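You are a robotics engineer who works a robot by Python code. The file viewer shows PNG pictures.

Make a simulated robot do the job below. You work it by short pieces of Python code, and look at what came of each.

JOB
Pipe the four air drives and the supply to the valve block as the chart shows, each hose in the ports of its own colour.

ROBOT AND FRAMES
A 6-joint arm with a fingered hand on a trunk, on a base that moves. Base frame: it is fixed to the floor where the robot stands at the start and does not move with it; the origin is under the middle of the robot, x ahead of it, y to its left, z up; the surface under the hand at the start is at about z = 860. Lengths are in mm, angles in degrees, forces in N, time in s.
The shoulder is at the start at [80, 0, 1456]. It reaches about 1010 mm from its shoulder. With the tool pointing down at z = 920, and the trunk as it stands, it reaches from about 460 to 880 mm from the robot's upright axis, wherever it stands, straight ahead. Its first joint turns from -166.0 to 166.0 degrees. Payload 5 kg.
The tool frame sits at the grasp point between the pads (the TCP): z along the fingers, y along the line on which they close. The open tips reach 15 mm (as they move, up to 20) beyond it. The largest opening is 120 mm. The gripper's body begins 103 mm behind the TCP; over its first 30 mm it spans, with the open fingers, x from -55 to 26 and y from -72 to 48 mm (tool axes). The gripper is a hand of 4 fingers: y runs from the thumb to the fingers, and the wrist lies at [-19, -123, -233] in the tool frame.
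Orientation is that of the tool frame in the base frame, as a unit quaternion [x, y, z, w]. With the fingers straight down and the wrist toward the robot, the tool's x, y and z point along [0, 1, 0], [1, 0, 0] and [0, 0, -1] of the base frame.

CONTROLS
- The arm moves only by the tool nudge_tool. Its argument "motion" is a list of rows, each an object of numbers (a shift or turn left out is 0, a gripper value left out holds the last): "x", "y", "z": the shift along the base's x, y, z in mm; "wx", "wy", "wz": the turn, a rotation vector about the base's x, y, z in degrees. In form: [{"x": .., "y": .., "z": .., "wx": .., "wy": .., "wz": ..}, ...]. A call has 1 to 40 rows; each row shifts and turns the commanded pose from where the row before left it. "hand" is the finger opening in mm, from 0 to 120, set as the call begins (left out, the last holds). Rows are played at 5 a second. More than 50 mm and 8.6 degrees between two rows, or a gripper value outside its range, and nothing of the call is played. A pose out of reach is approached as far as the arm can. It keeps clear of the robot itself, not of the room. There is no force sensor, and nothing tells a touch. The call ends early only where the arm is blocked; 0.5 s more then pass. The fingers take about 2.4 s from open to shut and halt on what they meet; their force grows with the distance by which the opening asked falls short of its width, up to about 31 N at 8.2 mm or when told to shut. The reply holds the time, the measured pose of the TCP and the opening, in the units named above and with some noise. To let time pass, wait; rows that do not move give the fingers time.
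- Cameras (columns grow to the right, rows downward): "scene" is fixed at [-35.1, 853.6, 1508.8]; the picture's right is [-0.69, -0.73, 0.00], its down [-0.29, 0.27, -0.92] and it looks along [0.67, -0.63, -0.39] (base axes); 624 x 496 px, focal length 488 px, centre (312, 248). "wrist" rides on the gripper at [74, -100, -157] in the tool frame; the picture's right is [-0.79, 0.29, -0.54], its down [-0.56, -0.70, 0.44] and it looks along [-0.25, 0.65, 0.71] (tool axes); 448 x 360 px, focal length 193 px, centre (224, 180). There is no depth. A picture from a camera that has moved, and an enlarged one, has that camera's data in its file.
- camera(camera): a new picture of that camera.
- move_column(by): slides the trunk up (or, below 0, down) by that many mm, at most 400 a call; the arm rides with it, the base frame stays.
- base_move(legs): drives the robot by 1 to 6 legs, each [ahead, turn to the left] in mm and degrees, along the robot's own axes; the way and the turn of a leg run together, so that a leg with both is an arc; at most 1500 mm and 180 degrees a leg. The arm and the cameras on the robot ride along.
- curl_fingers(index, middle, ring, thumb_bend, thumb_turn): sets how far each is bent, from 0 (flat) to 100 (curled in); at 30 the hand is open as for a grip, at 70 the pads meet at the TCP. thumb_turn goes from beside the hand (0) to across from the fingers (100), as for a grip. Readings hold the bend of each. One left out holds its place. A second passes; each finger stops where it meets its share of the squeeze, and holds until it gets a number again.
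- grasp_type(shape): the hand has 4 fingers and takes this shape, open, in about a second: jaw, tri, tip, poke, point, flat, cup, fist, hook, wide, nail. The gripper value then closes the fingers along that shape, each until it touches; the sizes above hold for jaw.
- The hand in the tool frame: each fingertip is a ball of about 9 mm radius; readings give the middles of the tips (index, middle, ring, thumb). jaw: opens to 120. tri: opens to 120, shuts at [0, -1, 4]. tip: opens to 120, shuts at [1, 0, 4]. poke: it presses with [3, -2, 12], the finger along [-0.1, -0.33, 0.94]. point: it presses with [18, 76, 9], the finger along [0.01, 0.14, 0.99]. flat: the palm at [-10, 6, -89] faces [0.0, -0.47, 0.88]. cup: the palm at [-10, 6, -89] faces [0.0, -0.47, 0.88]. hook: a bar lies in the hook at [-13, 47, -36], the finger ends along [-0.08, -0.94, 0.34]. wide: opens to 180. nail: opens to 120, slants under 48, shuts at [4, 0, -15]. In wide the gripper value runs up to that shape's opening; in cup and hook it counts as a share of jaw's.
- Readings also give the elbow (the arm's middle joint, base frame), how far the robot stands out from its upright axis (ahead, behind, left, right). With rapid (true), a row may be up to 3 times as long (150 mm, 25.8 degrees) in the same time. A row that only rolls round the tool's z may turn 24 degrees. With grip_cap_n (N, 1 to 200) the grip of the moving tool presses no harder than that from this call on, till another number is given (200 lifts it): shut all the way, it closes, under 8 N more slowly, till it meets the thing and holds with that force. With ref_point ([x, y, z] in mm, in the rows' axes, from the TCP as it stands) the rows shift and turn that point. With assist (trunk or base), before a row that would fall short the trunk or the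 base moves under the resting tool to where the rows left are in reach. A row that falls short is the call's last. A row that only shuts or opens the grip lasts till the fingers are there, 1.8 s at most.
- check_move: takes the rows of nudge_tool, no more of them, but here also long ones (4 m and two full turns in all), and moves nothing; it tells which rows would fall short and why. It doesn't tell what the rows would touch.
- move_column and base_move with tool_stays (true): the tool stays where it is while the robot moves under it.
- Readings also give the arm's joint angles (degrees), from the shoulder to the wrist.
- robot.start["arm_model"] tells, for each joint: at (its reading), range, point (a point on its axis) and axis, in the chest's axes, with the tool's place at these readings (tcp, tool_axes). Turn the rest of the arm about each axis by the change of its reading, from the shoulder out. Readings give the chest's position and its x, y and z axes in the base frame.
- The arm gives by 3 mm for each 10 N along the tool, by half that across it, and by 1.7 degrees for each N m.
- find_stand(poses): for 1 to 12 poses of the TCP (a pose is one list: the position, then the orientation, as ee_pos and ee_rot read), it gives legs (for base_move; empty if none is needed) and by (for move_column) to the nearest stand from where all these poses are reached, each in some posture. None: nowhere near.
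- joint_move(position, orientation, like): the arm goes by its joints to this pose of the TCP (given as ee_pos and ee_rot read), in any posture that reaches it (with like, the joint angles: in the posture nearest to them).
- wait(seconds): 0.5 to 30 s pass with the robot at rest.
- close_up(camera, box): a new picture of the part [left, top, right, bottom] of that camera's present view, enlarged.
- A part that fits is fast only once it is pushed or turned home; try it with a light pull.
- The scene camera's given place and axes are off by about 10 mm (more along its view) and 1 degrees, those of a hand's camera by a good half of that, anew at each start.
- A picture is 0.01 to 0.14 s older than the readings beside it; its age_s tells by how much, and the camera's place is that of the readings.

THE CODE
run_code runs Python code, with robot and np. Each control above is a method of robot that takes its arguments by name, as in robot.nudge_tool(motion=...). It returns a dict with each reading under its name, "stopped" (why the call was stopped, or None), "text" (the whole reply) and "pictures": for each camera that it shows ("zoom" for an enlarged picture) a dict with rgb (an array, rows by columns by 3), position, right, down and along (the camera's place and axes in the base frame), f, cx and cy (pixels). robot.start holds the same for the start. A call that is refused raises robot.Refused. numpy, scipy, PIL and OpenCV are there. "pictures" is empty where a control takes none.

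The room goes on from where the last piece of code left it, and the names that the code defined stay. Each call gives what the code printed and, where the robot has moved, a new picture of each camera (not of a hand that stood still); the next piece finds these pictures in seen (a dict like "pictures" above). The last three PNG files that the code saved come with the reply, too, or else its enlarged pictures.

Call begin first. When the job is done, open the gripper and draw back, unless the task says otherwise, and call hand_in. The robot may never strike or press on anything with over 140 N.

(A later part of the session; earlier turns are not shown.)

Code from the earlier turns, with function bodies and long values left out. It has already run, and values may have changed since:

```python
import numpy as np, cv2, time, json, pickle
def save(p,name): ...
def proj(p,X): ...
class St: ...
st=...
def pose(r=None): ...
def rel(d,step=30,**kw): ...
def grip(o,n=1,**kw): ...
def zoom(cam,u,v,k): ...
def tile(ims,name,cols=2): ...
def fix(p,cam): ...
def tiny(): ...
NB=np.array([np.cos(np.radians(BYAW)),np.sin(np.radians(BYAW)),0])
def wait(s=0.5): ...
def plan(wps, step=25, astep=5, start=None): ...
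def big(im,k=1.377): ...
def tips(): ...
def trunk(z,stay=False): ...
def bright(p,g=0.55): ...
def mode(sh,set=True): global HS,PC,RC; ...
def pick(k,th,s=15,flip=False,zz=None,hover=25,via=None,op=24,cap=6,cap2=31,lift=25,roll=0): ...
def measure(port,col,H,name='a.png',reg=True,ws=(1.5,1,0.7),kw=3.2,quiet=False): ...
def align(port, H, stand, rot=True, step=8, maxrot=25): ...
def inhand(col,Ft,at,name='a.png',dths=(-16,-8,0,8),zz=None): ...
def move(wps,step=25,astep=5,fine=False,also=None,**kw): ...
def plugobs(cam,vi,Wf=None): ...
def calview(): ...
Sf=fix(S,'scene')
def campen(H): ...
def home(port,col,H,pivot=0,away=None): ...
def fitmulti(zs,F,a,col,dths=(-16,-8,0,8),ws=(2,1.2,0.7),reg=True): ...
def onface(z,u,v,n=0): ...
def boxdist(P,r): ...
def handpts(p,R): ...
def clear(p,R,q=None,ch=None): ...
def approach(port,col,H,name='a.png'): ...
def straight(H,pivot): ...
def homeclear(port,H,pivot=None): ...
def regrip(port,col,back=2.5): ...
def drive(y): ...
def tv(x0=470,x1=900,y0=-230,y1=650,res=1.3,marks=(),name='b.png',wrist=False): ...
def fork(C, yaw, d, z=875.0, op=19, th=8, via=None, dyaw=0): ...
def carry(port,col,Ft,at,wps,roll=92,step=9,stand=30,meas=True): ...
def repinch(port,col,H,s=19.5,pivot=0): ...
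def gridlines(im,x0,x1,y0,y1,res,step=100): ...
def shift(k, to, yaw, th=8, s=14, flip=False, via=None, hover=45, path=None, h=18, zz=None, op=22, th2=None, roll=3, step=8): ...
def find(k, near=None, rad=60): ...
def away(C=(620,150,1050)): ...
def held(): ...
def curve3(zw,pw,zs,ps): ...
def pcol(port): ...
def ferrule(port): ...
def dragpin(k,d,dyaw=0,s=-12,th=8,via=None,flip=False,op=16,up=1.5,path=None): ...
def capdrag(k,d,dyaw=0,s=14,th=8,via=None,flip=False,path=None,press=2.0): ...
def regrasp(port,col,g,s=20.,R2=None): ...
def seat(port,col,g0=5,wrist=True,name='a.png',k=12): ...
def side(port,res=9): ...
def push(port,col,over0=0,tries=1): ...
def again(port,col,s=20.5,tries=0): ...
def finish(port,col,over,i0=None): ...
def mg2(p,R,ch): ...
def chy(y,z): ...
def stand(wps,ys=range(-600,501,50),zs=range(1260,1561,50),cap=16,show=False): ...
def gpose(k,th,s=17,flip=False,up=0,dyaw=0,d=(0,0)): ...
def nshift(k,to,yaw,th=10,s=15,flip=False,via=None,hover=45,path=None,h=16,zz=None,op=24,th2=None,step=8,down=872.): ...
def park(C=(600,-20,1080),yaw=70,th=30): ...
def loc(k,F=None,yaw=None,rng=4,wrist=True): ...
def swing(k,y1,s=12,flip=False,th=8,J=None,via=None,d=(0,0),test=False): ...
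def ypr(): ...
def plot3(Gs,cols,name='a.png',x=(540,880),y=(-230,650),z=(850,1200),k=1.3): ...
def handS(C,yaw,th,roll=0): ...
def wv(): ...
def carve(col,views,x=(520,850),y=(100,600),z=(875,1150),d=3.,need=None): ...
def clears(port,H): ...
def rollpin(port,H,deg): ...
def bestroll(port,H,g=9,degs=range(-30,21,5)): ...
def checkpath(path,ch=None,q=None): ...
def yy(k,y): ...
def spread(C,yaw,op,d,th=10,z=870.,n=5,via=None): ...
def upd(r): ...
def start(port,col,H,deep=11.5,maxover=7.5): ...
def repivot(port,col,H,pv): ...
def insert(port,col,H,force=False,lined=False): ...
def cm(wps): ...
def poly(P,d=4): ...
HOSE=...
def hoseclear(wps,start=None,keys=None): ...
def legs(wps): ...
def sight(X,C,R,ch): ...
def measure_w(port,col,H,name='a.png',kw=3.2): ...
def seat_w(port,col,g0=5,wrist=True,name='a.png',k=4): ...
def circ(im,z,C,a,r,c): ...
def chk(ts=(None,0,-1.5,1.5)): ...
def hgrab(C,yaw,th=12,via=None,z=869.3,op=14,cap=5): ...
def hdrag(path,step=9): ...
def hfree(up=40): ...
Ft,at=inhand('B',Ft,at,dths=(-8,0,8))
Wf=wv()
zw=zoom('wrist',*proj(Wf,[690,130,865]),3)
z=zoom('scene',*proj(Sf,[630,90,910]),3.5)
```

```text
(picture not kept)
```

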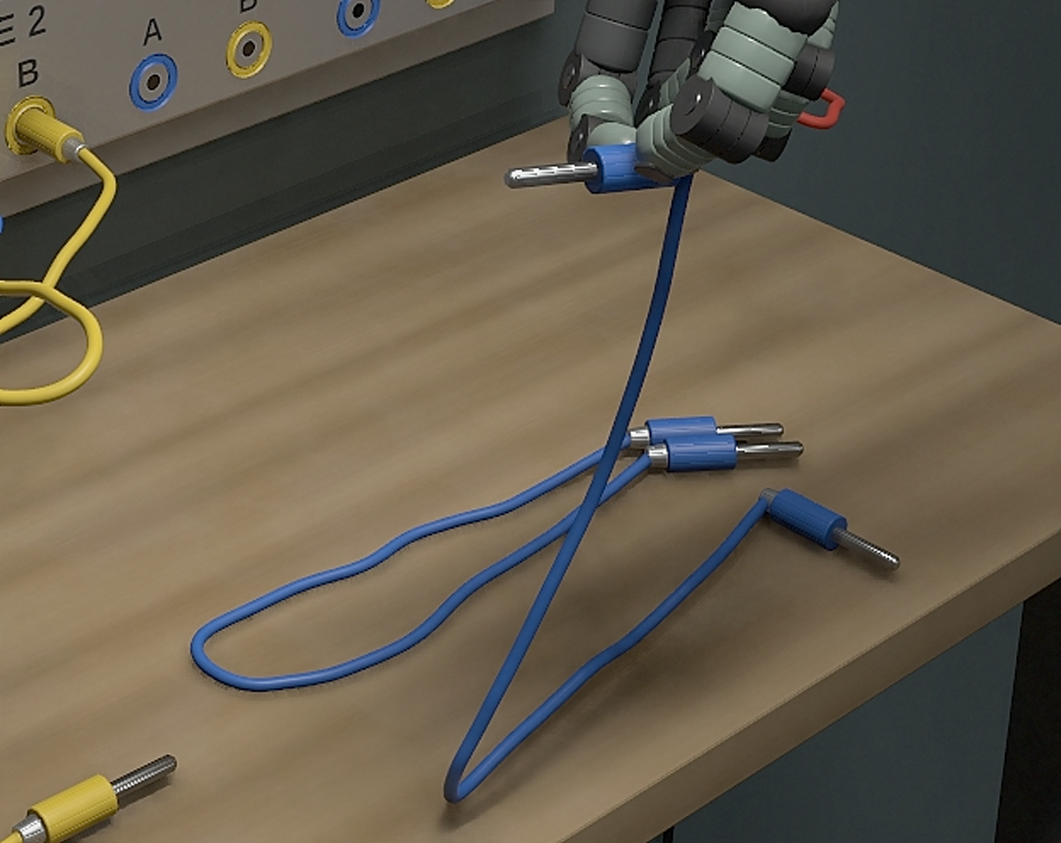

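```python
tiny()
H=carry('V3A','B',Ft,at,[([600,140,1090],40,55),([690,100,1040],10,80)],roll=88)
```

```text
open 6.0 idx [4.4, 11.3, -15.9] thumb [4.0, -15.5, -16.5]
V3A tip(n,l,z) [-27.6   3.6  -5.6] dir [-2.2 -2.5] th/side [26.8 -0.6] s -19.8 off [-2.4  0.9  4.8] d [ 0.4 -0.   0.4] hole True True [55, 75] [55, 82]
at 2084 s; pictures: scene, wrist, t.png, a.png
```

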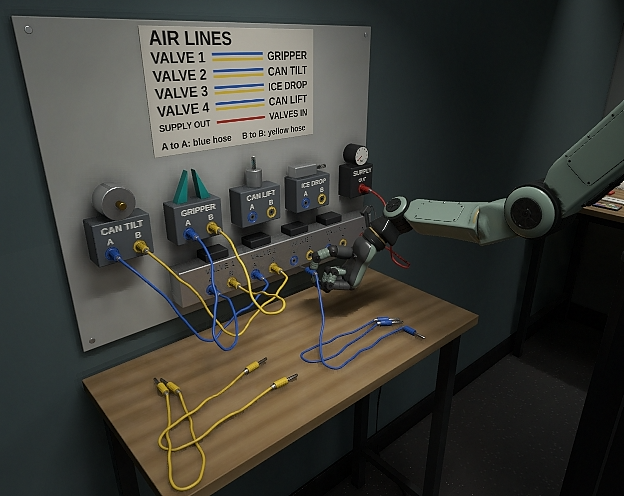

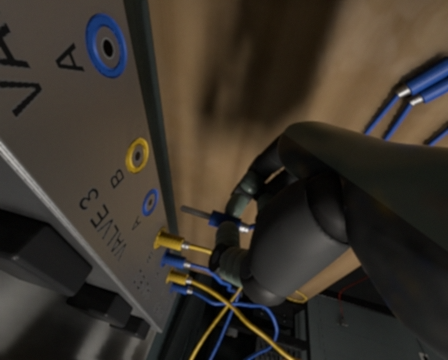

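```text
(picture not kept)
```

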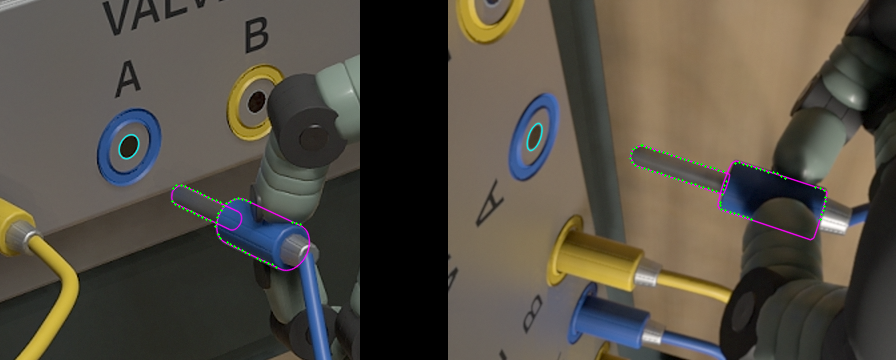

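```python
tiny()
trunk(1440,True)
insert('V3A','B',H)
```

```text
V3A tip(n,l,z) [-5.9  2.1 -5.8] dir [ 1.8 -7.5] th/side [23.6  1.8] s -19.6 off [-3.3  1.7  7.5] d [ 0.1 -0.4 -0.4] hole True True [62, 67] [63, 74]
V3A tip(n,l,z) [-1.3  0.1  0.4] dir [ 1.8 -7.5] th/side [23.5  1.7] s -21.5 off [-2.6  0.4  6. ] d [-0.6 -0.  -0.1] hole True True [56, 70] [60, 74]
clear (15.1, 7.4)
out 25.5 q2.9 pn -41.4; Traceback (most recent call last):
  File "code218", line 3, in <module>
    insert('V3A','B',H)
    ~~~~~~^^^^^^^^^^^^^
Stop: pin did not enter
at 2095 s; pictures: scene, wrist, t.png, a.png
```

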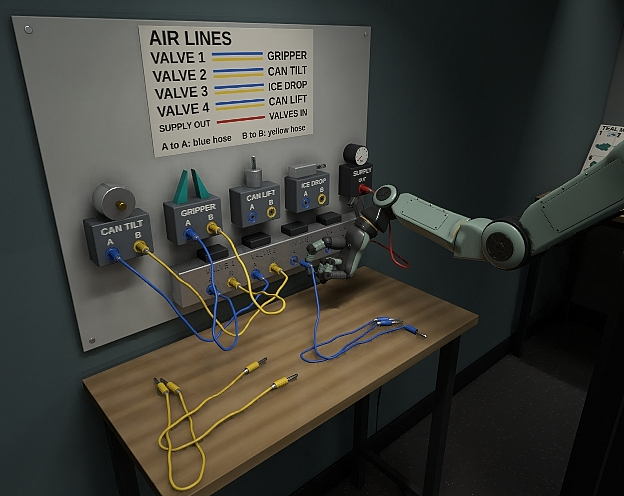

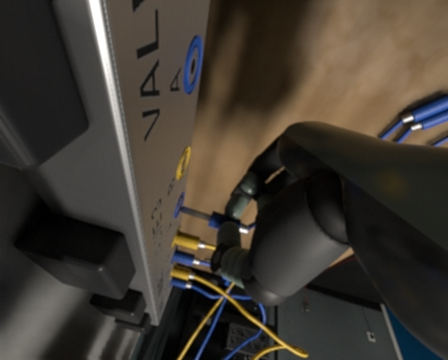

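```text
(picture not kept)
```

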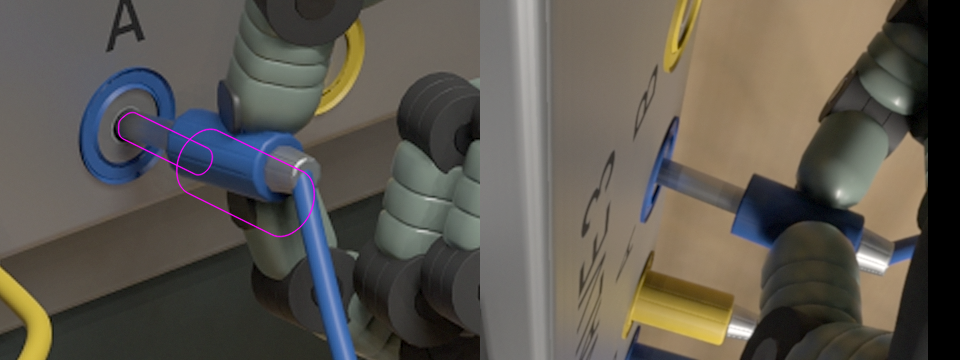

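```python
tiny()
src='''
def angerr(H): return float(np.degrees(np.arccos(np.clip(pose()[1].apply(H['a'])@NB,-1,1))))
def approach(port,col,H,name='a.png'):
    if H['T'][0]<-16: align(port,H,14);H=measure(port,col,H,dths=(-4,0,4),name=None,quiet=True)
    if H['T'][0]<-5: align(port,H,3.5);H=measure(port,col,H,dths=(0,),name=None)
    for i in range(4):
        e=np.hypot(*H['T'][1:]);an=angerr(H)
        if an<2.2 and (e<0.85 and i>0 or e<0.5): break
        align(port,H,2.5,rot=an>=1.8);H=measure(port,col,H,dths=(0,),name=None)
    print('clear',homeclear(port,H))
    if name: tile(st.ims,name)
    return H
'''
open('libD.py','a').write(src);exec(src)
rel(-NB*3);wait();tips();H=measure('V3A','B',H,dths=(-4,0,4),name=None)
H=approach('V3A','B',H);clears('V3A',H)
```

```text
open 4.0 idx [4.8, 10.7, -14.0] thumb [1.4, -13.3, -15.6]
V3A tip(n,l,z) [-5.9  1.5  1.3] dir [ 2.7 -4.8] th/side [24.4 -1. ] s -20.8 off [-3.   1.8  6.8] d [-0.6 -0.  -0.1] hole True True [61, 65] [62, 70]
V3A tip(n,l,z) [-3.3  0.1  0.7] dir [-0.2  0.1] th/side [24.2 -1.1] s -19.3 off [-3.4  2.2  7.6] d [ 0.8 -0.4  0.1] hole True True [65, 70] [68, 75]
V3A tip(n,l,z) [-1.9 -0.7 -0.7] dir [-0.   0.2] th/side [24.5 -1.1] s -20.7 off [-3.3  2.   7.2] d [0.  0.1 0.4] hole True True [67, 67] [69, 74]
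V3A tip(n,l,z) [-2.8  0.2  0.5] dir [-0.2  0.2] th/side [24.3 -1.1] s -21.0 off [-2.6  1.3  5.9] d [-0.3 -0.4 -0.5] hole True True [65, 66] [65, 68]
clear (18.4, 10.8)
[(19, 31, 31), (12, 27, 24), (0, 19, 12)] [(0, 18.4), (4, 25.9), (8, 33.8), (12, 43.2), (16, 51.4)] [ 94.6  34.   62.2  47.1 -78.9 107.4]
at 2101 s; pictures: scene, wrist, t.png, a.png
```

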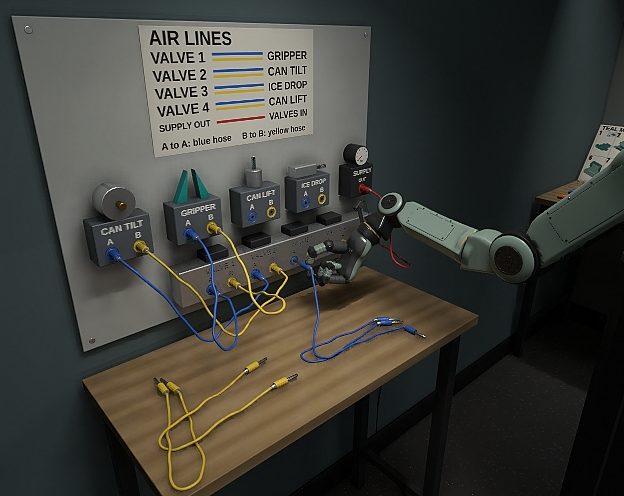

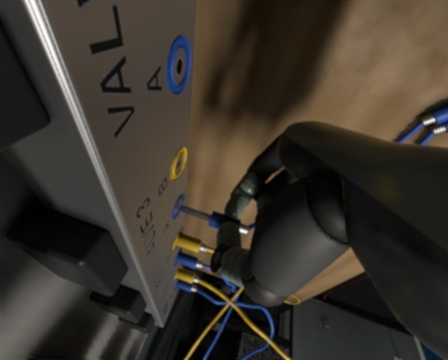

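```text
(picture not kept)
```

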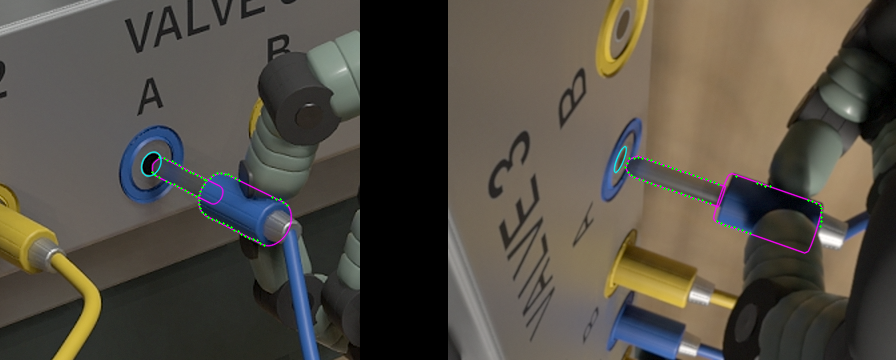

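```python
tiny()
insert('V3A','B',H,lined=True,force=True)
```

```text
out 20.1 q3.5 pn -39.9; out 13.9 q3.4 pn -34.0; out 11.8 q3.5 pn -30.8; over 2.3 open 3.5 idx [5.7, 11.4, -13.5] thumb [1.9, -14.3, -15.9]
repinch, pivot 0
out 12.6 q3.4 pn -31.2; in port: gap 12.1 dir [-0.7 -0.1] [44, 55]
open 7.3 idx [4.8, 11.8, -14.9] thumb [2.7, -15.3, -16.8]
out 13.1 q3.4 pn -34.2; clearance at home: camera 17 fingers 11
out 6.1 q3.4 pn -25.1; out 1.2 q3.4 pn -18.7; out 1.2 q3.4 pn -19.1; over 12.4
out -0.1 q3.4 pn -21.2; out -0.2 q3.4 pn -58.7; DONE ['IN', 'SO', 'V1A', 'V1B', 'GB', 'V2A', 'TA', 'V2B', 'TB', 'GA', 'V3A']
at 2128 s; pictures: scene, wrist, t.png, a.png
```

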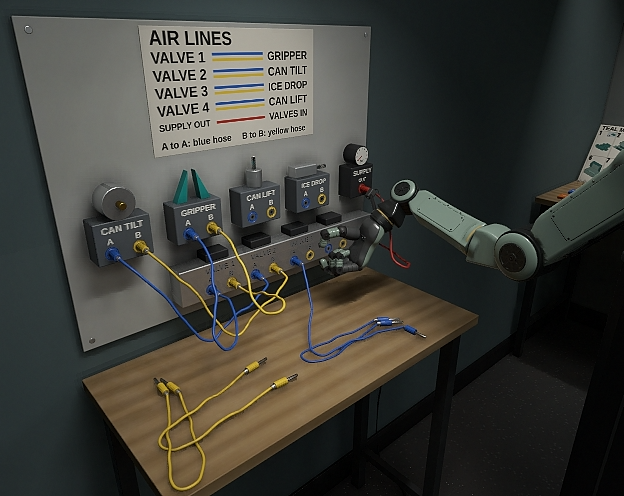

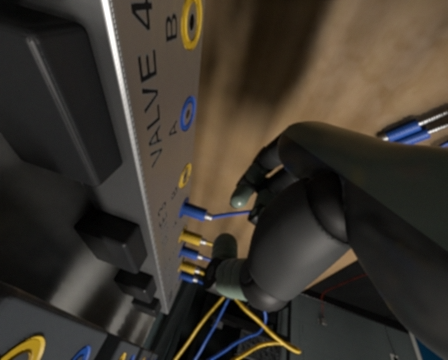

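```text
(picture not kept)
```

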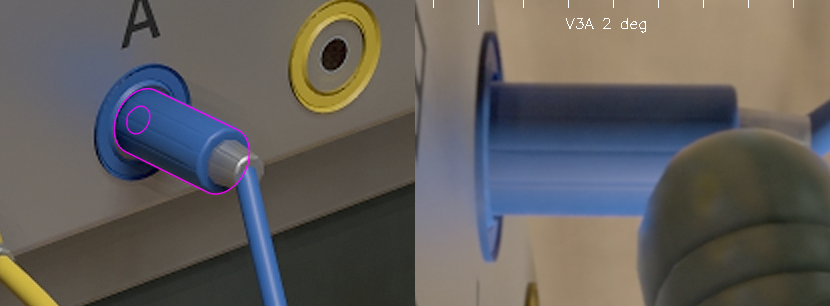

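```python
tiny()
move([([720,110,1060],3,28,80),([600,120,1070],30,32,40),([540,130,1020],25,35,5)],step=30,astep=7);V=[None,wv()]
move([([520,20,1030],35,38,0)],step=30,astep=7);V.append(wv())
move([([520,180,1100],45,38,20)],step=30,astep=7);V.append(wv())
z=fix(zoom('scene',*proj(Sf,[720,-160,1050]),4),'scene');V[0]=z
tile([bright(z,0.7)]+[v['rgb'] for v in V[1:]],'a.png')
move([([470,330,1130],50,38,20)],step=30,astep=7)
tv(450,900,-210,400,1.9)
```

```text
trunk 1560 margin 20.5
at 2142 s; pictures: scene, wrist, t.png, a.png, b.png
```

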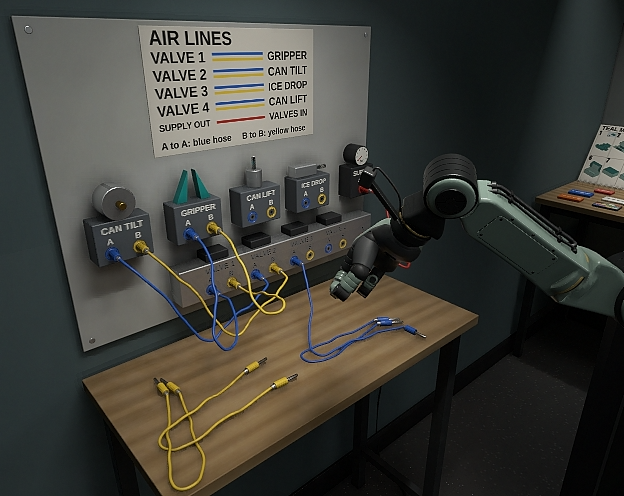

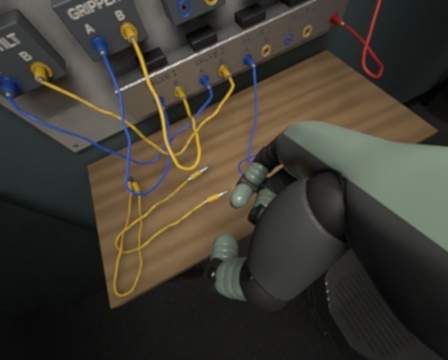

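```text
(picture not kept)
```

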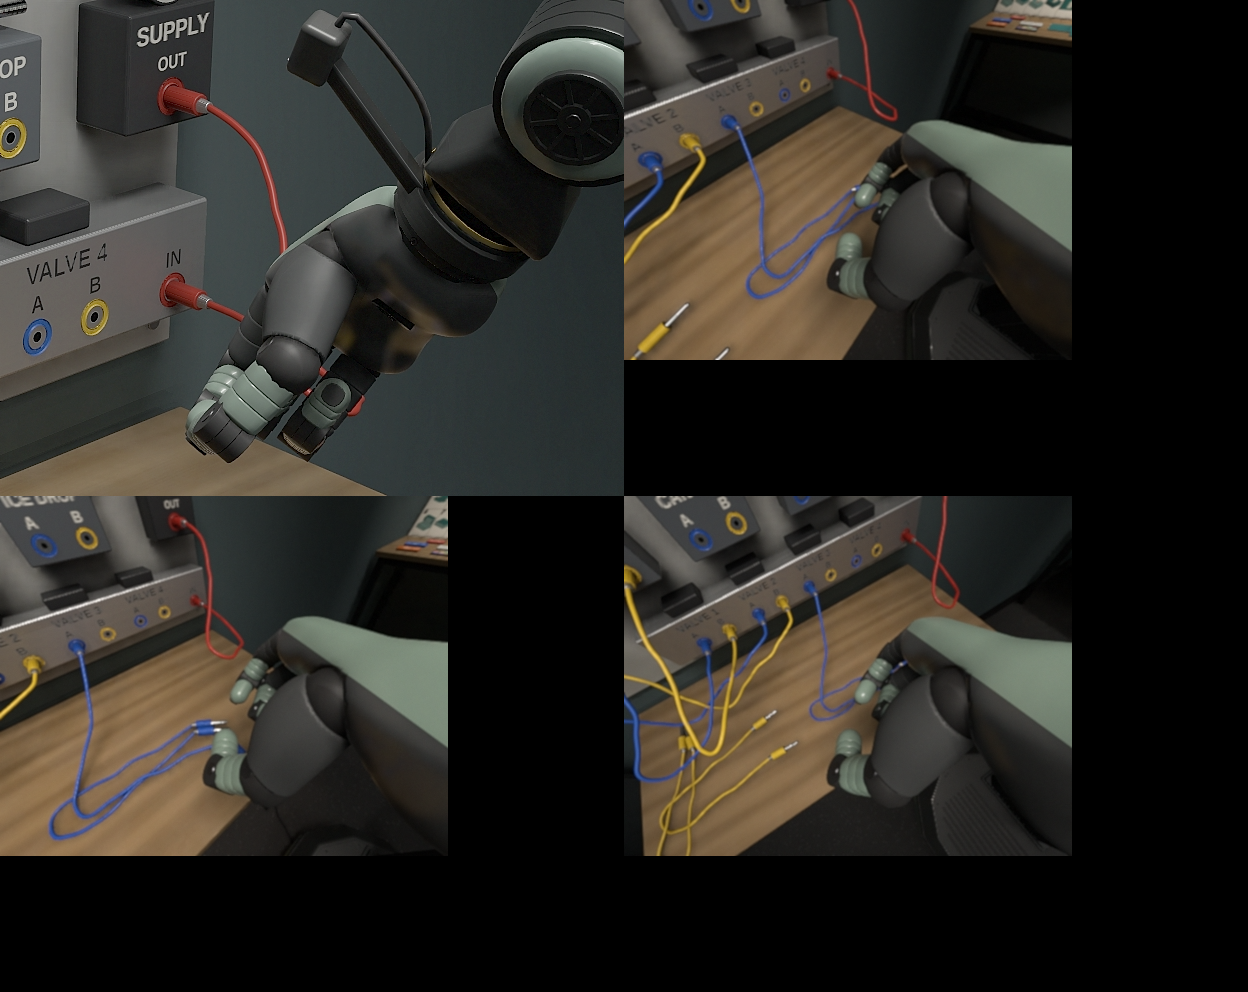

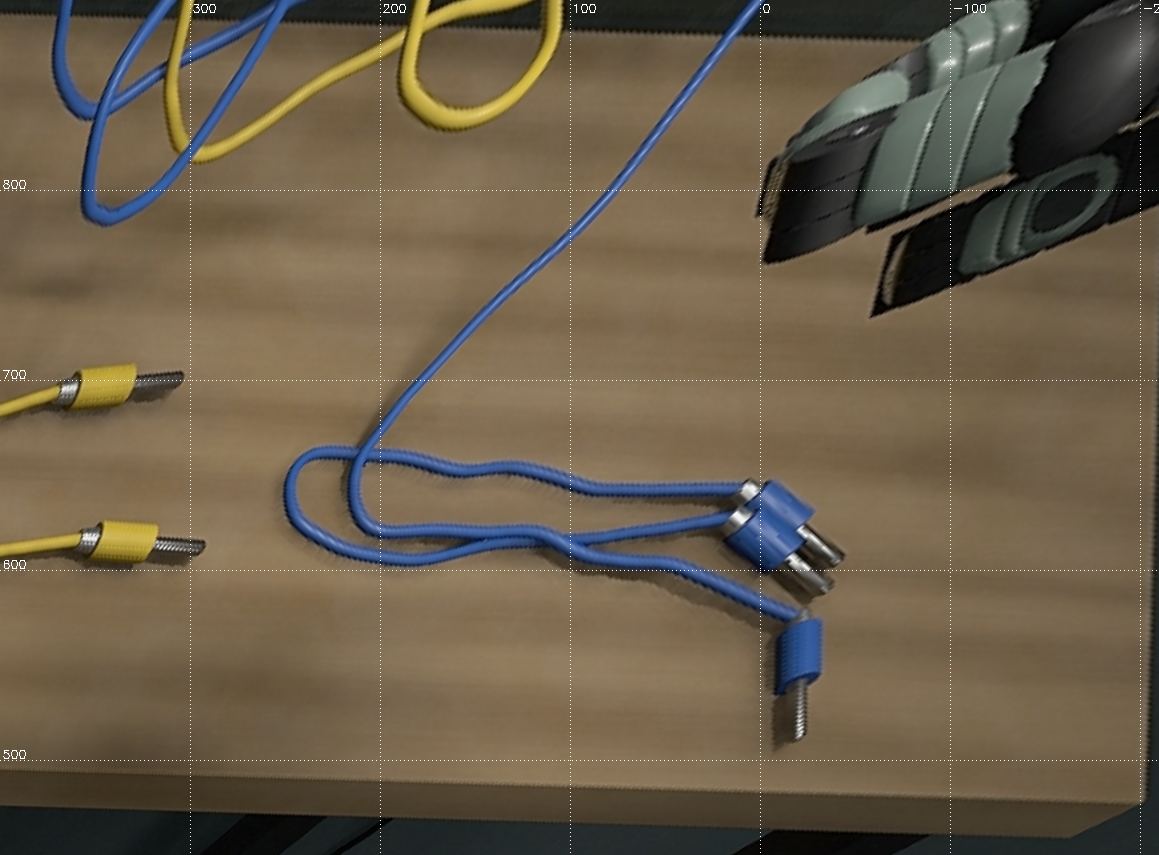

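```python
tiny()
import builtins
def tri2(*vs):
    rays=[]
    for v,(u_,v_) in vs:
        d=np.array(v['along'])+np.array(v['right'])*(u_-v['cx'])/v['f']+np.array(v['down'])*(v_-v['cy'])/v['f'];rays.append((np.array(v['position']),d/np.linalg.norm(d)))
    A=np.zeros((3,3));b=np.zeros(3)
    for o,d in rays: M=np.eye(3)-np.outer(d,d);A+=M;b+=M@o
    X=np.linalg.solve(A,b);return X,[round(float(np.linalg.norm(np.cross(X-o,d))),1) for o,d in rays]
print(tri2((Sf,(409,266)),(V[1],(272,118)),(V[2],(240,152)),(V[3],(333,108))))
print(tri2((Sf,(393,257)),(V[1],(249,111)),(V[2],(212,152)),(V[3],(312,100))))
print(tri2((Sf,(388,215)),(V[1],(242,40)),(V[2],(208,75)),(V[3],(320,10))))
move([([520,150,1050],35,32,10),([540,0,980],5,25,0)],step=30,astep=7)
tile(loc('B4b',(542,-19),180),'a.png')
print(stand([gpose('B4b',20,flip=True),gpose('B4b',20,flip=True,up=50),(np.array([462,80,875.]),-10,20,0)],show=True))
```

```text
(array([618. , -85.6, 990.6]), [2.1, 5.3, 7.4, 3.2])
(array([ 638.4,  -46.8, 1013.8]), [7.0, 4.6, 4.4, 2.0])
(array([ 721. , -122. , 1083.3]), [7.1, 10.6, 4.1, 4.7])
B4b [536.4 -15.  867.3] [-178.8   -1.7] {'n': [86, 38], 'N': [86, 40], 'med': [0.09, 0.14], 'reg': 0.37}
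[(-350, 1510, 4), (-300, 1510, 6), (-250, 1560, 10), (-200, 1560, 11), (-150, 1560, 12), (-100, 1560, 14), (-50, 1560, 17), (0, 1560, 21), (50, 1560, 26), (100, 1560, 32), (150, 1460, 23), (200, 1360, 13), (250, 1410, 4), (-95, 1560, 14)]
(-50, 1560, 17.5)
at 2145 s; pictures: scene, wrist, t.png, a.png
```

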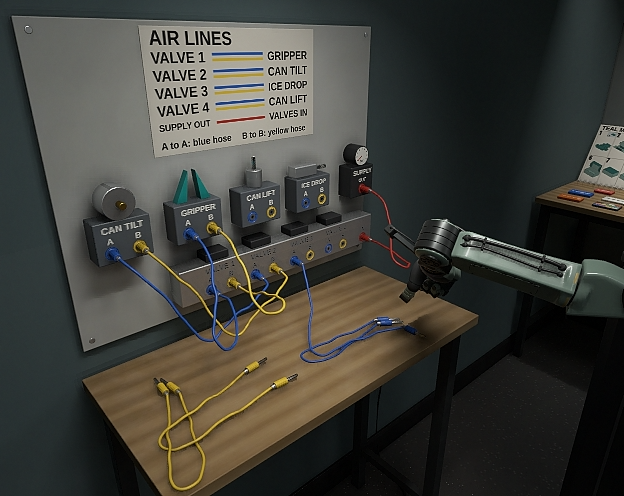

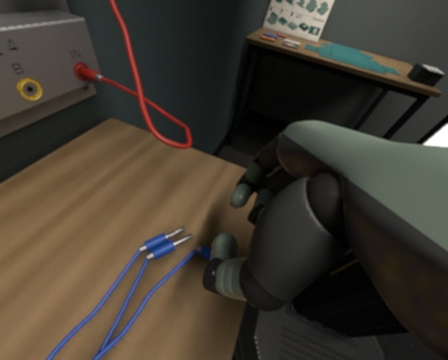

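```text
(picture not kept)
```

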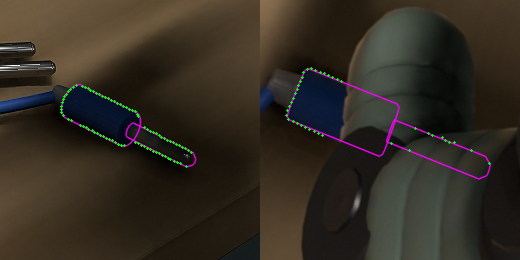

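```python
tiny()
grip(10,2)
wp=[([600,50,975],0,22,0),([665,40,968],0,22,0),([655,-80,965],0,22,0),([665,-165,965],10,22,0),([705,-225,968],30,22,0)]
print(stand(wp),checkpath(plan(wp)))
move(wp,step=14,astep=4);wait(1)
z=zoom('scene',*proj(Sf,[760,-190,1050]),4)
move([([650,-140,970],15,22,0),([580,-40,1000],10,28,0)],step=25)
z2=zoom('scene',*proj(Sf,[760,-190,1050]),4);tile([bright(z,0.7),bright(z2,0.7)],'a.png')
```

```text
(-95, 1560, 20.1) {'m': 20.0, 'j': 9.0, 'cz': 95, 'cx': 123, 'q': array([ 63.7,  13. ,  82.5, -43.6, -95. , 120.4])}
at 2159 s; pictures: scene, wrist, t.png, a.png
```

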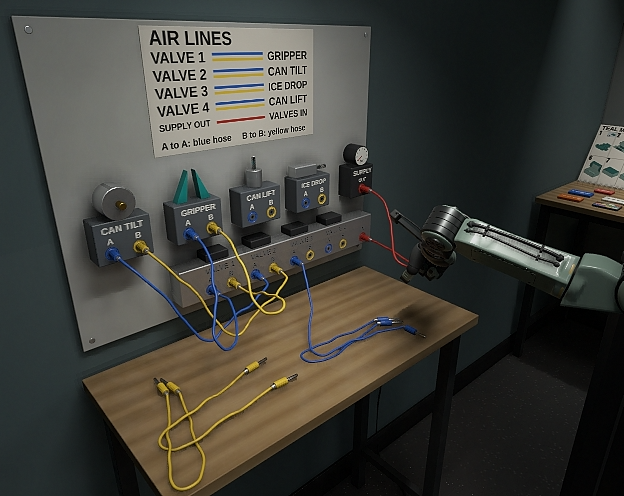

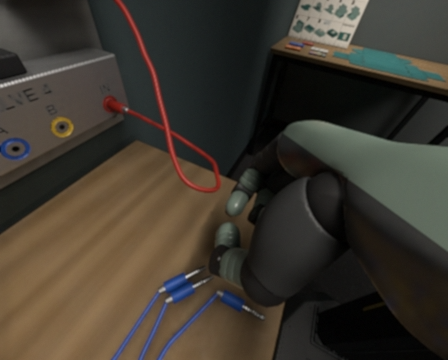

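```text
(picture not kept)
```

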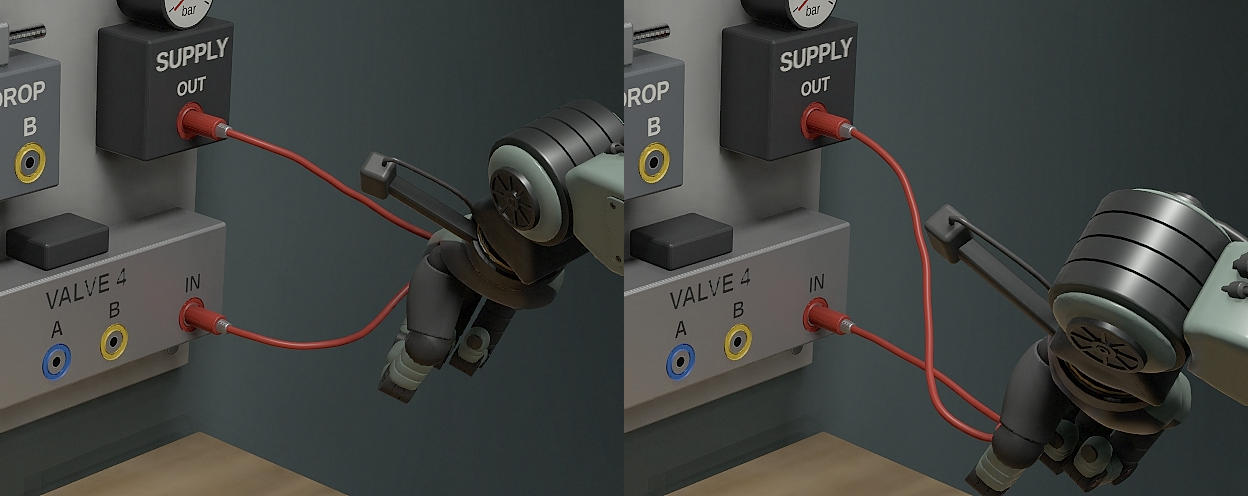

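```python
tiny()
VR=[wv()];drive(0)
nshift('B4b',(462,78),172,th=20,flip=True,via=[([545,-15,940],1,20,0)],h=14,path=[(500,20,180)],zz=868.6,down=870)
move([([470,120,980],15,30,0),([490,220,1080],40,36,10)],step=30,astep=7);VR.append(wv())
tv(430,900,-210,400,1.9)
```

```text
base [75.1, -0.8, 1558.8] 88.0 None
pick err [ 1.  -2.3  1.5] open 9.1 idx [5.0, 11.0, -14.7] thumb [1.9, -17.0, -17.2]
open 6.3 idx [5.2, 10.8, -14.0] thumb [2.0, -15.0, -17.4]
open 6.3 idx [5.2, 10.8, -14.0] thumb [2.0, -15.0, -17.4]
at 2187 s; pictures: scene, wrist, t.png, b.png
```

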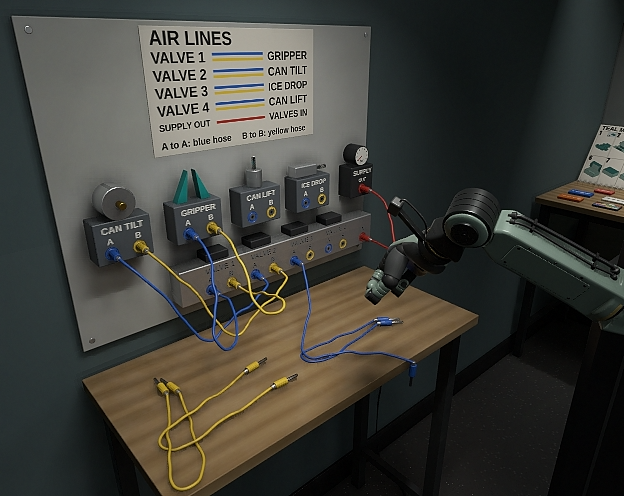

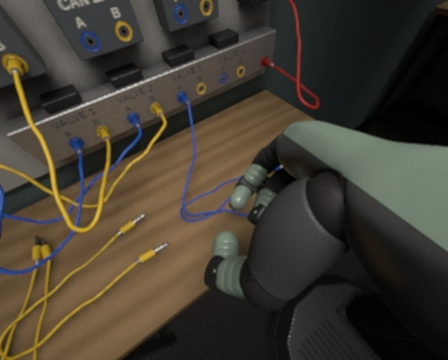

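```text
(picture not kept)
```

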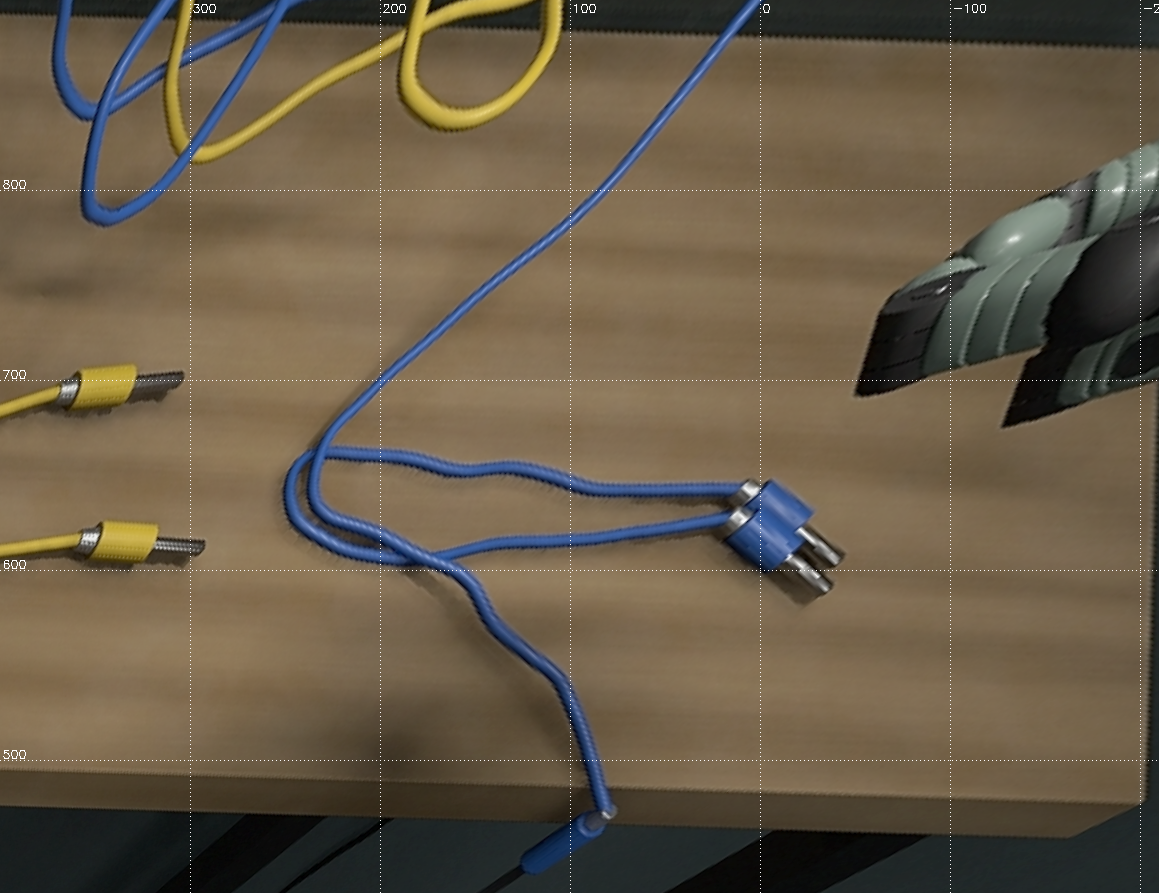

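```python
tiny()
mode('tip');move([([540,150,1010],70,22,0)],step=30,astep=7);drive(-80)
move([([610,110,950],90,12,0)])
im1=tv(540,720,-60,260,2.0,wrist=True,name=None);im2=tv(540,720,-60,260,2.0,name=None);tile([im1,im2],'b.png')
```

```text
base [72.2, -77.8, 1560.2] 88.3 None
at 2198 s; pictures: scene, wrist, t.png, b.png
```

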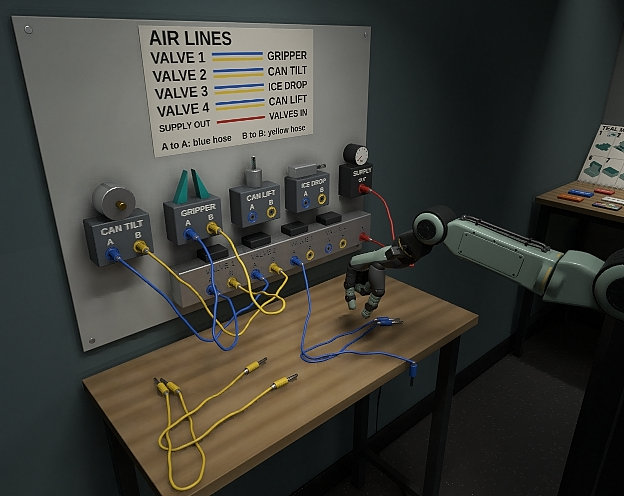

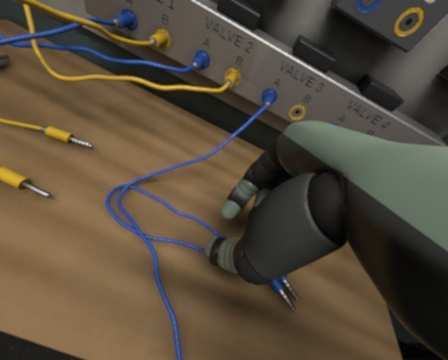

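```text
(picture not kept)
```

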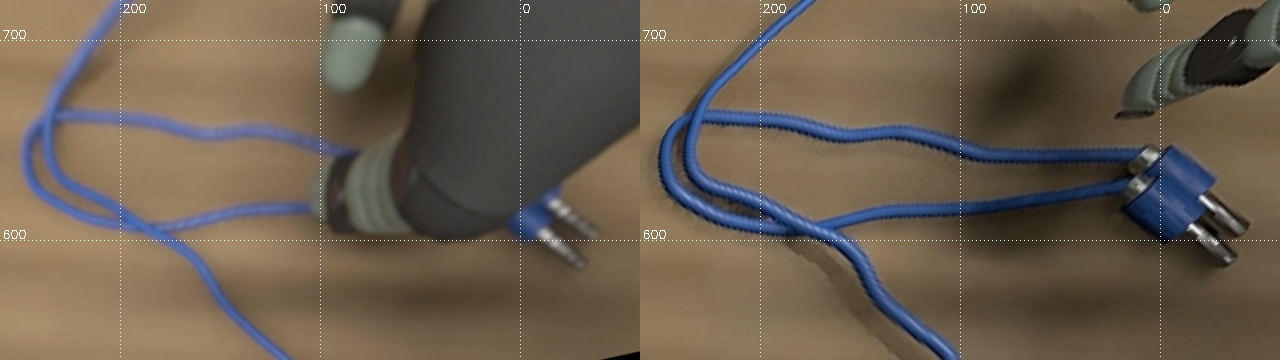

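```python
tiny()
spread((634,130),90,66,(18,0),th=12,z=868.8)
mode('nail');move([([560,150,990],70,25,0),([490,220,1080],45,36,10)],step=30,astep=7)
tv(430,900,-210,400,1.9)
```

```text
spread err [ 0.9 -1.8  3.2] open 0.0 idx [3.0, 6.9, 5.6] thumb [0.2, -7.7, 4.0]
open 50.2 idx [1.0, 28.7, 3.5] thumb [1.2, -33.5, 2.9]
at 2222 s; pictures: scene, wrist, t.png, b.png
```

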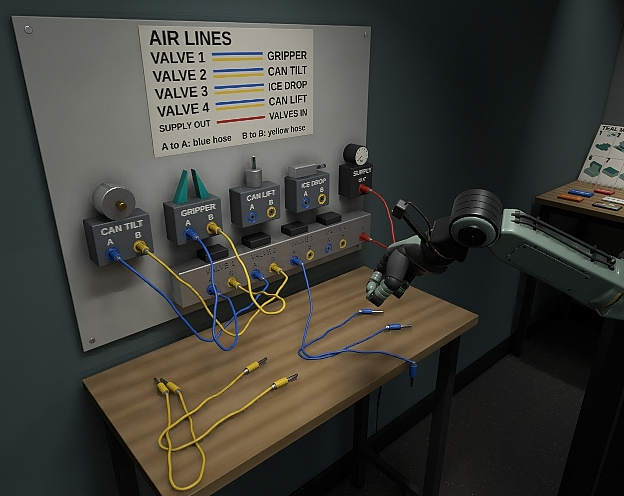

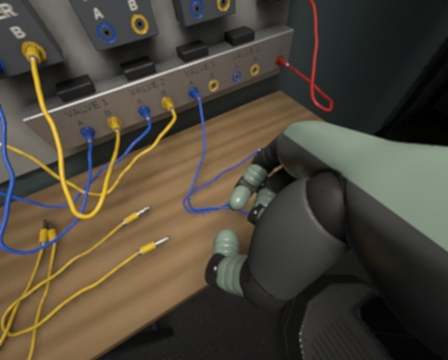

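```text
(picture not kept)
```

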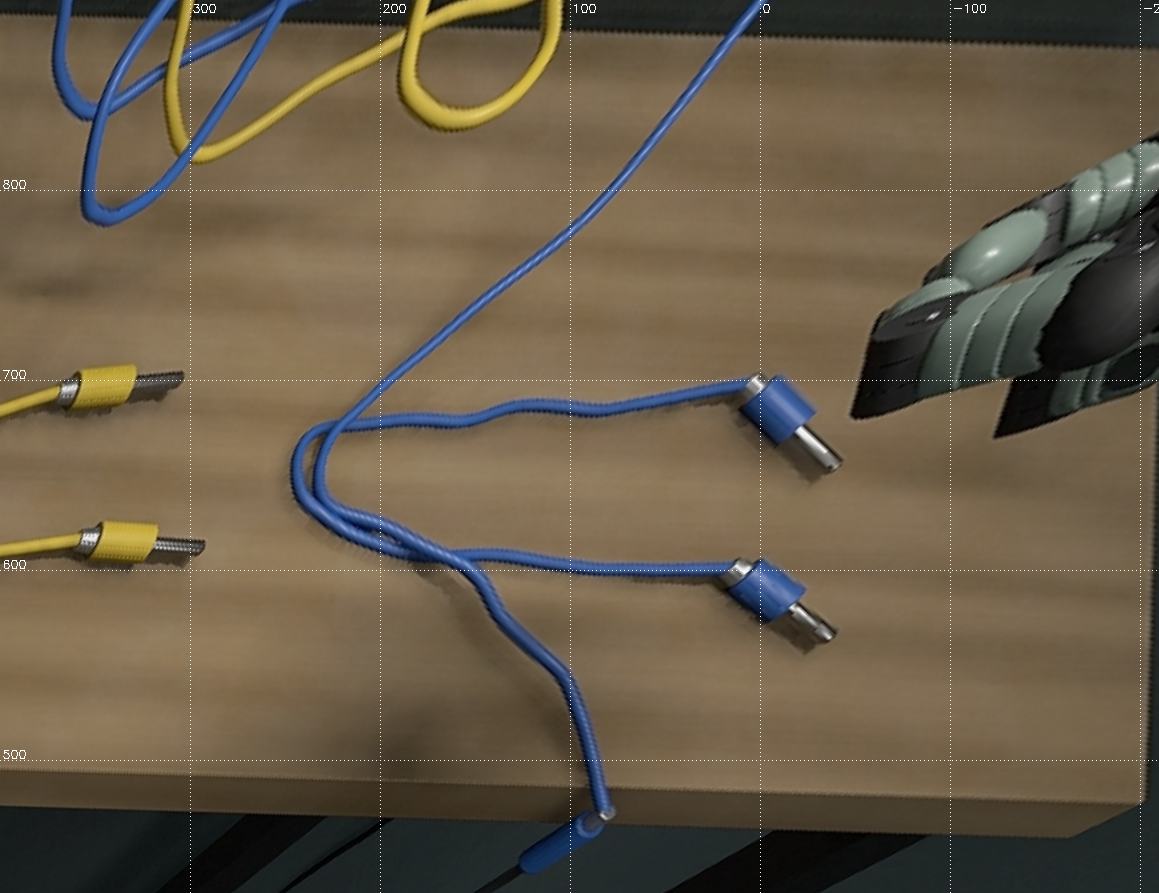

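```python
tiny()
move([([540,60,1000],45,25,0),([560,20,970],50,22,0)],step=30,astep=7)
tile(loc('B3b',(583,-11),235),'a.png');yy('B3b',230)
wp=[gpose('B3b',20,flip=True,up=50),gpose('B3b',20,flip=True),(np.array([463,-85,875.]),15,20,0)];s=stand(wp,show=True);print(s)
drive(s[0])
nshift('B3b',(463,-85),195,th=20,flip=True,h=12,path=[(530,-50,215)],zz=868.6,down=870)
move([([470,0,980],25,30,0),([490,220,1080],45,36,10)],step=30,astep=7)
tv(430,900,-210,400,1.9)
```

```text
B3b [577.4  -8.7 867.7] [-125.6   -0.3] {'n': [82, 45], 'N': [84, 47], 'med': [0.08, 0.18], 'reg': 0.26}
[(-600, 1410, 6), (-550, 1460, 10), (-500, 1510, 15), (-450, 1560, 17), (-400, 1560, 22), (-350, 1560, 24), (-300, 1560, 27), (-250, 1560, 31), (-200, 1560, 36), (-150, 1560, 43), (-100, 1560, 49), (-50, 1560, 43), (0, 1460, 29), (50, 1360, 14), (100, 1260, 1), (-78, 1560, 50)]
(-78, 1560, np.float64(50.5))
pick err [-0.7  0.3  1.3] open 9.9 idx [5.8, 10.6, -14.5] thumb [3.4, -18.0, -16.7]
open 6.5 idx [5.0, 10.7, -15.1] thumb [3.4, -16.0, -17.2]
open 6.5 idx [5.0, 10.7, -15.1] thumb [3.4, -16.0, -17.2]
at 2247 s; pictures: scene, wrist, t.png, a.png, b.png
```

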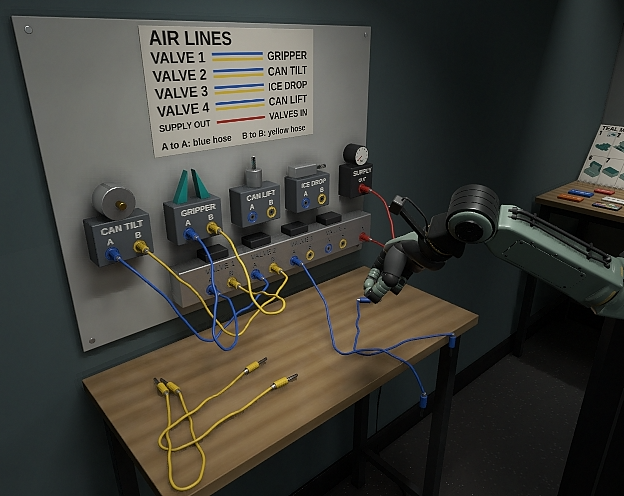

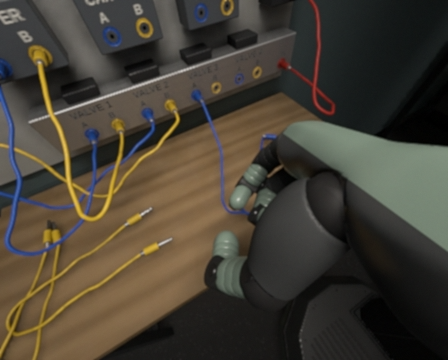

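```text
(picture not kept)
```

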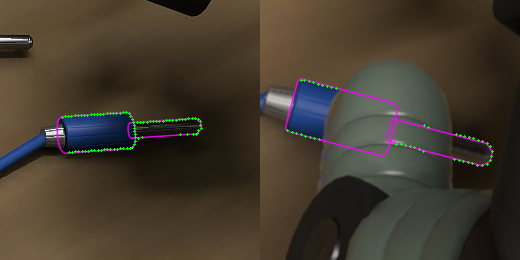

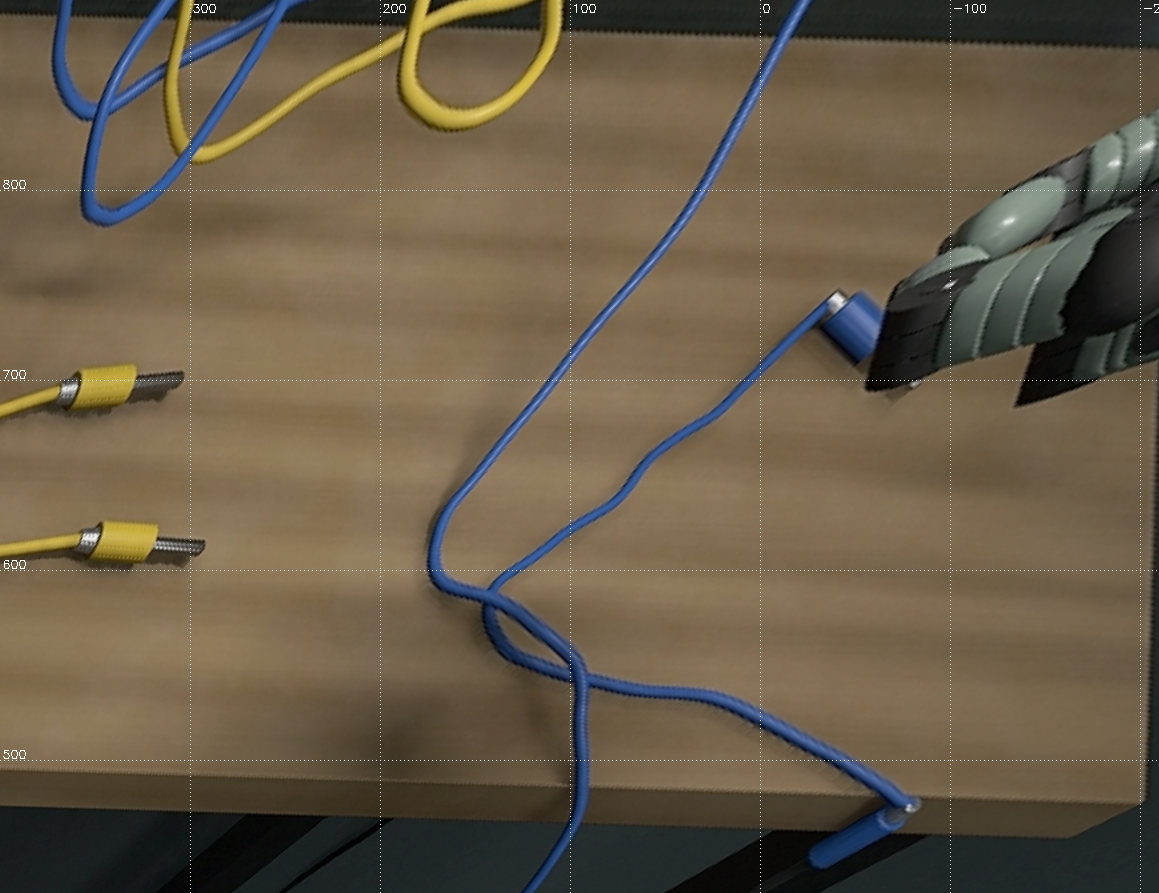

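```python
tiny()
HOSE['R']=poly([(833,-141,1135),(790,-142,1132),(730,-135,1090),(650,-75,1015),(620,-110,990),(720,-130,990),(833,-151,990)])
drive(100);move([([520,290,990],80,28,0)])
tile(loc('Y3b',(612,321),266),'a.png');yy('Y3b',266)
for th in (22,30):
    wp=[([540,325,900],86,th,0),gpose('Y3b',th,flip=True,up=22),gpose('Y3b',th,flip=True),(np.array([540,325,884.]),60,th,0),(np.array([463,330,884.]),25,th,0)];legs(wp);print(stand(wp,show=True))
```

```text
base [79.5, 99.4, 1558.4] 88.3 None
Y3b [609.4 325.8 868.3] [-93.8  -0.8] {'n': [90, 94], 'N': [91, 95], 'med': [0.06, 0.12], 'reg': 0.8}
[540 325 900] (86, 22, 0) {'Y1': 54, 'B2': 155, 'R': 289, 'Y4': 106, 'B1': 118}
[611. 343. 892.] (np.float64(86.20508676382741), 22, 0) {'Y1': 48, 'B2': 85, 'R': 321, 'Y4': 36, 'B1': 68}
[611. 343. 870.] (np.float64(86.20508676382741), 22, 0) {'Y1': 51, 'B2': 89, 'R': 321, 'Y4': 39, 'B1': 69}
[540. 325. 884.] (60, 22, 0) {'Y1': 66, 'B2': 109, 'R': 328, 'Y4': 57, 'B1': 85}
[463. 330. 884.] (25, 22, 0) {'Y1': 94, 'B2': 195, 'R': 342, 'Y4': 138, 'B1': 152}
[(-300, 1360, 11), (-250, 1410, 13), (-200, 1460, 16), (-150, 1510, 20), (-100, 1560, 26), (-50, 1560, 25), (0, 1560, 26), (50, 1560, 29), (100, 1560, 32), (150, 1560, 37), (200, 1560, 37), (250, 1510, 24), (300, 1560, 12), (350, 1560, 2), (99, 1560, 32)]
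(100, 1560, 32.8)
[540 325 900] (86, 30, 0) {'Y1': 60, 'B2': 157, 'R': 288, 'Y4': 106, 'B1': 121}
[611. 343. 892.] (np.float64(86.20508676382741), 30, 0) {'Y1': 58, 'B2': 88, 'R': 303, 'Y4': 36, 'B1': 76}
[611. 343. 870.] (np.float64(86.20508676382741), 30, 0) {'Y1': 67, 'B2': 91, 'R': 300, 'Y4': 40, 'B1': 78}
[540. 325. 884.] (60, 30, 0) {'Y1': 81, 'B2': 111, 'R': 319, 'Y4': 58, 'B1': 94}
[463. 330. 884.] (25, 30, 0) {'Y1': 102, 'B2': 199, 'R': 341, 'Y4': 140, 'B1': 161}
[(-350, 1260, 10), (-300, 1360, 14), (-250, 1410, 16), (-200, 1460, 19), (-150, 1510, 23), (-100, 1560, 23), (-50, 1560, 27), (0, 1560, 31), (50, 1560, 34), (100, 1560, 38), (150, 1560, 43), (200, 1460, 31), (250, 1560, 18), (300, 1560, 7), (99, 1560, 38)]
(100, 1560, 38.6)
at 2254 s; pictures: scene, wrist, t.png, a.png
```

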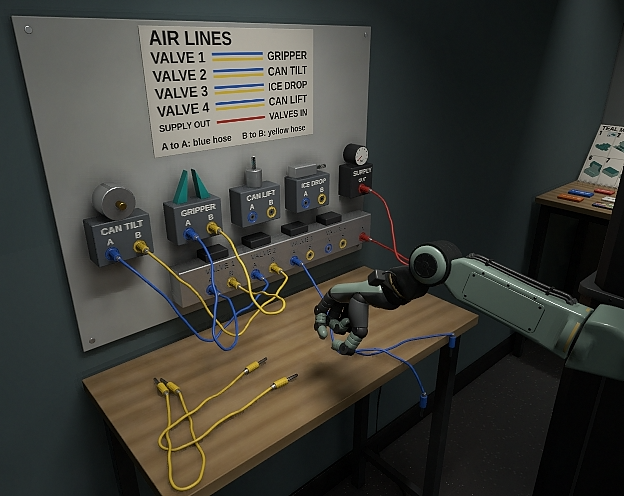

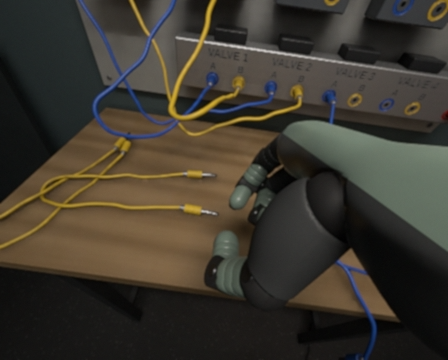

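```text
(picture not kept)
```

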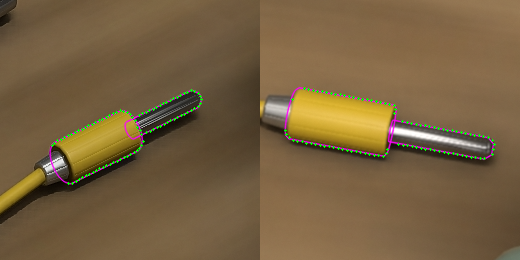

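```python
tiny()
Ft,at=pick('Y3b',22,s=15,flip=True,via=[([540,325,905],86,22,0)],hover=24,lift=13,zz=868.6)
move([([540,330,883],60,22,0),([458,335,883],25,22,0)],step=8,astep=3);tips()
tv(430,900,200,680,2.0)
```

```text
pick err [ 0.8 -2.2  1.5] open 9.5 idx [5.0, 12.9, -14.5] thumb [3.2, -16.7, -16.8]
open 7.7 idx [5.9, 11.1, -15.0] thumb [2.9, -16.3, -16.6]
open 7.2 idx [5.9, 11.1, -15.0] thumb [4.3, -15.6, -16.5]
at 2269 s; pictures: scene, wrist, t.png, b.png
```

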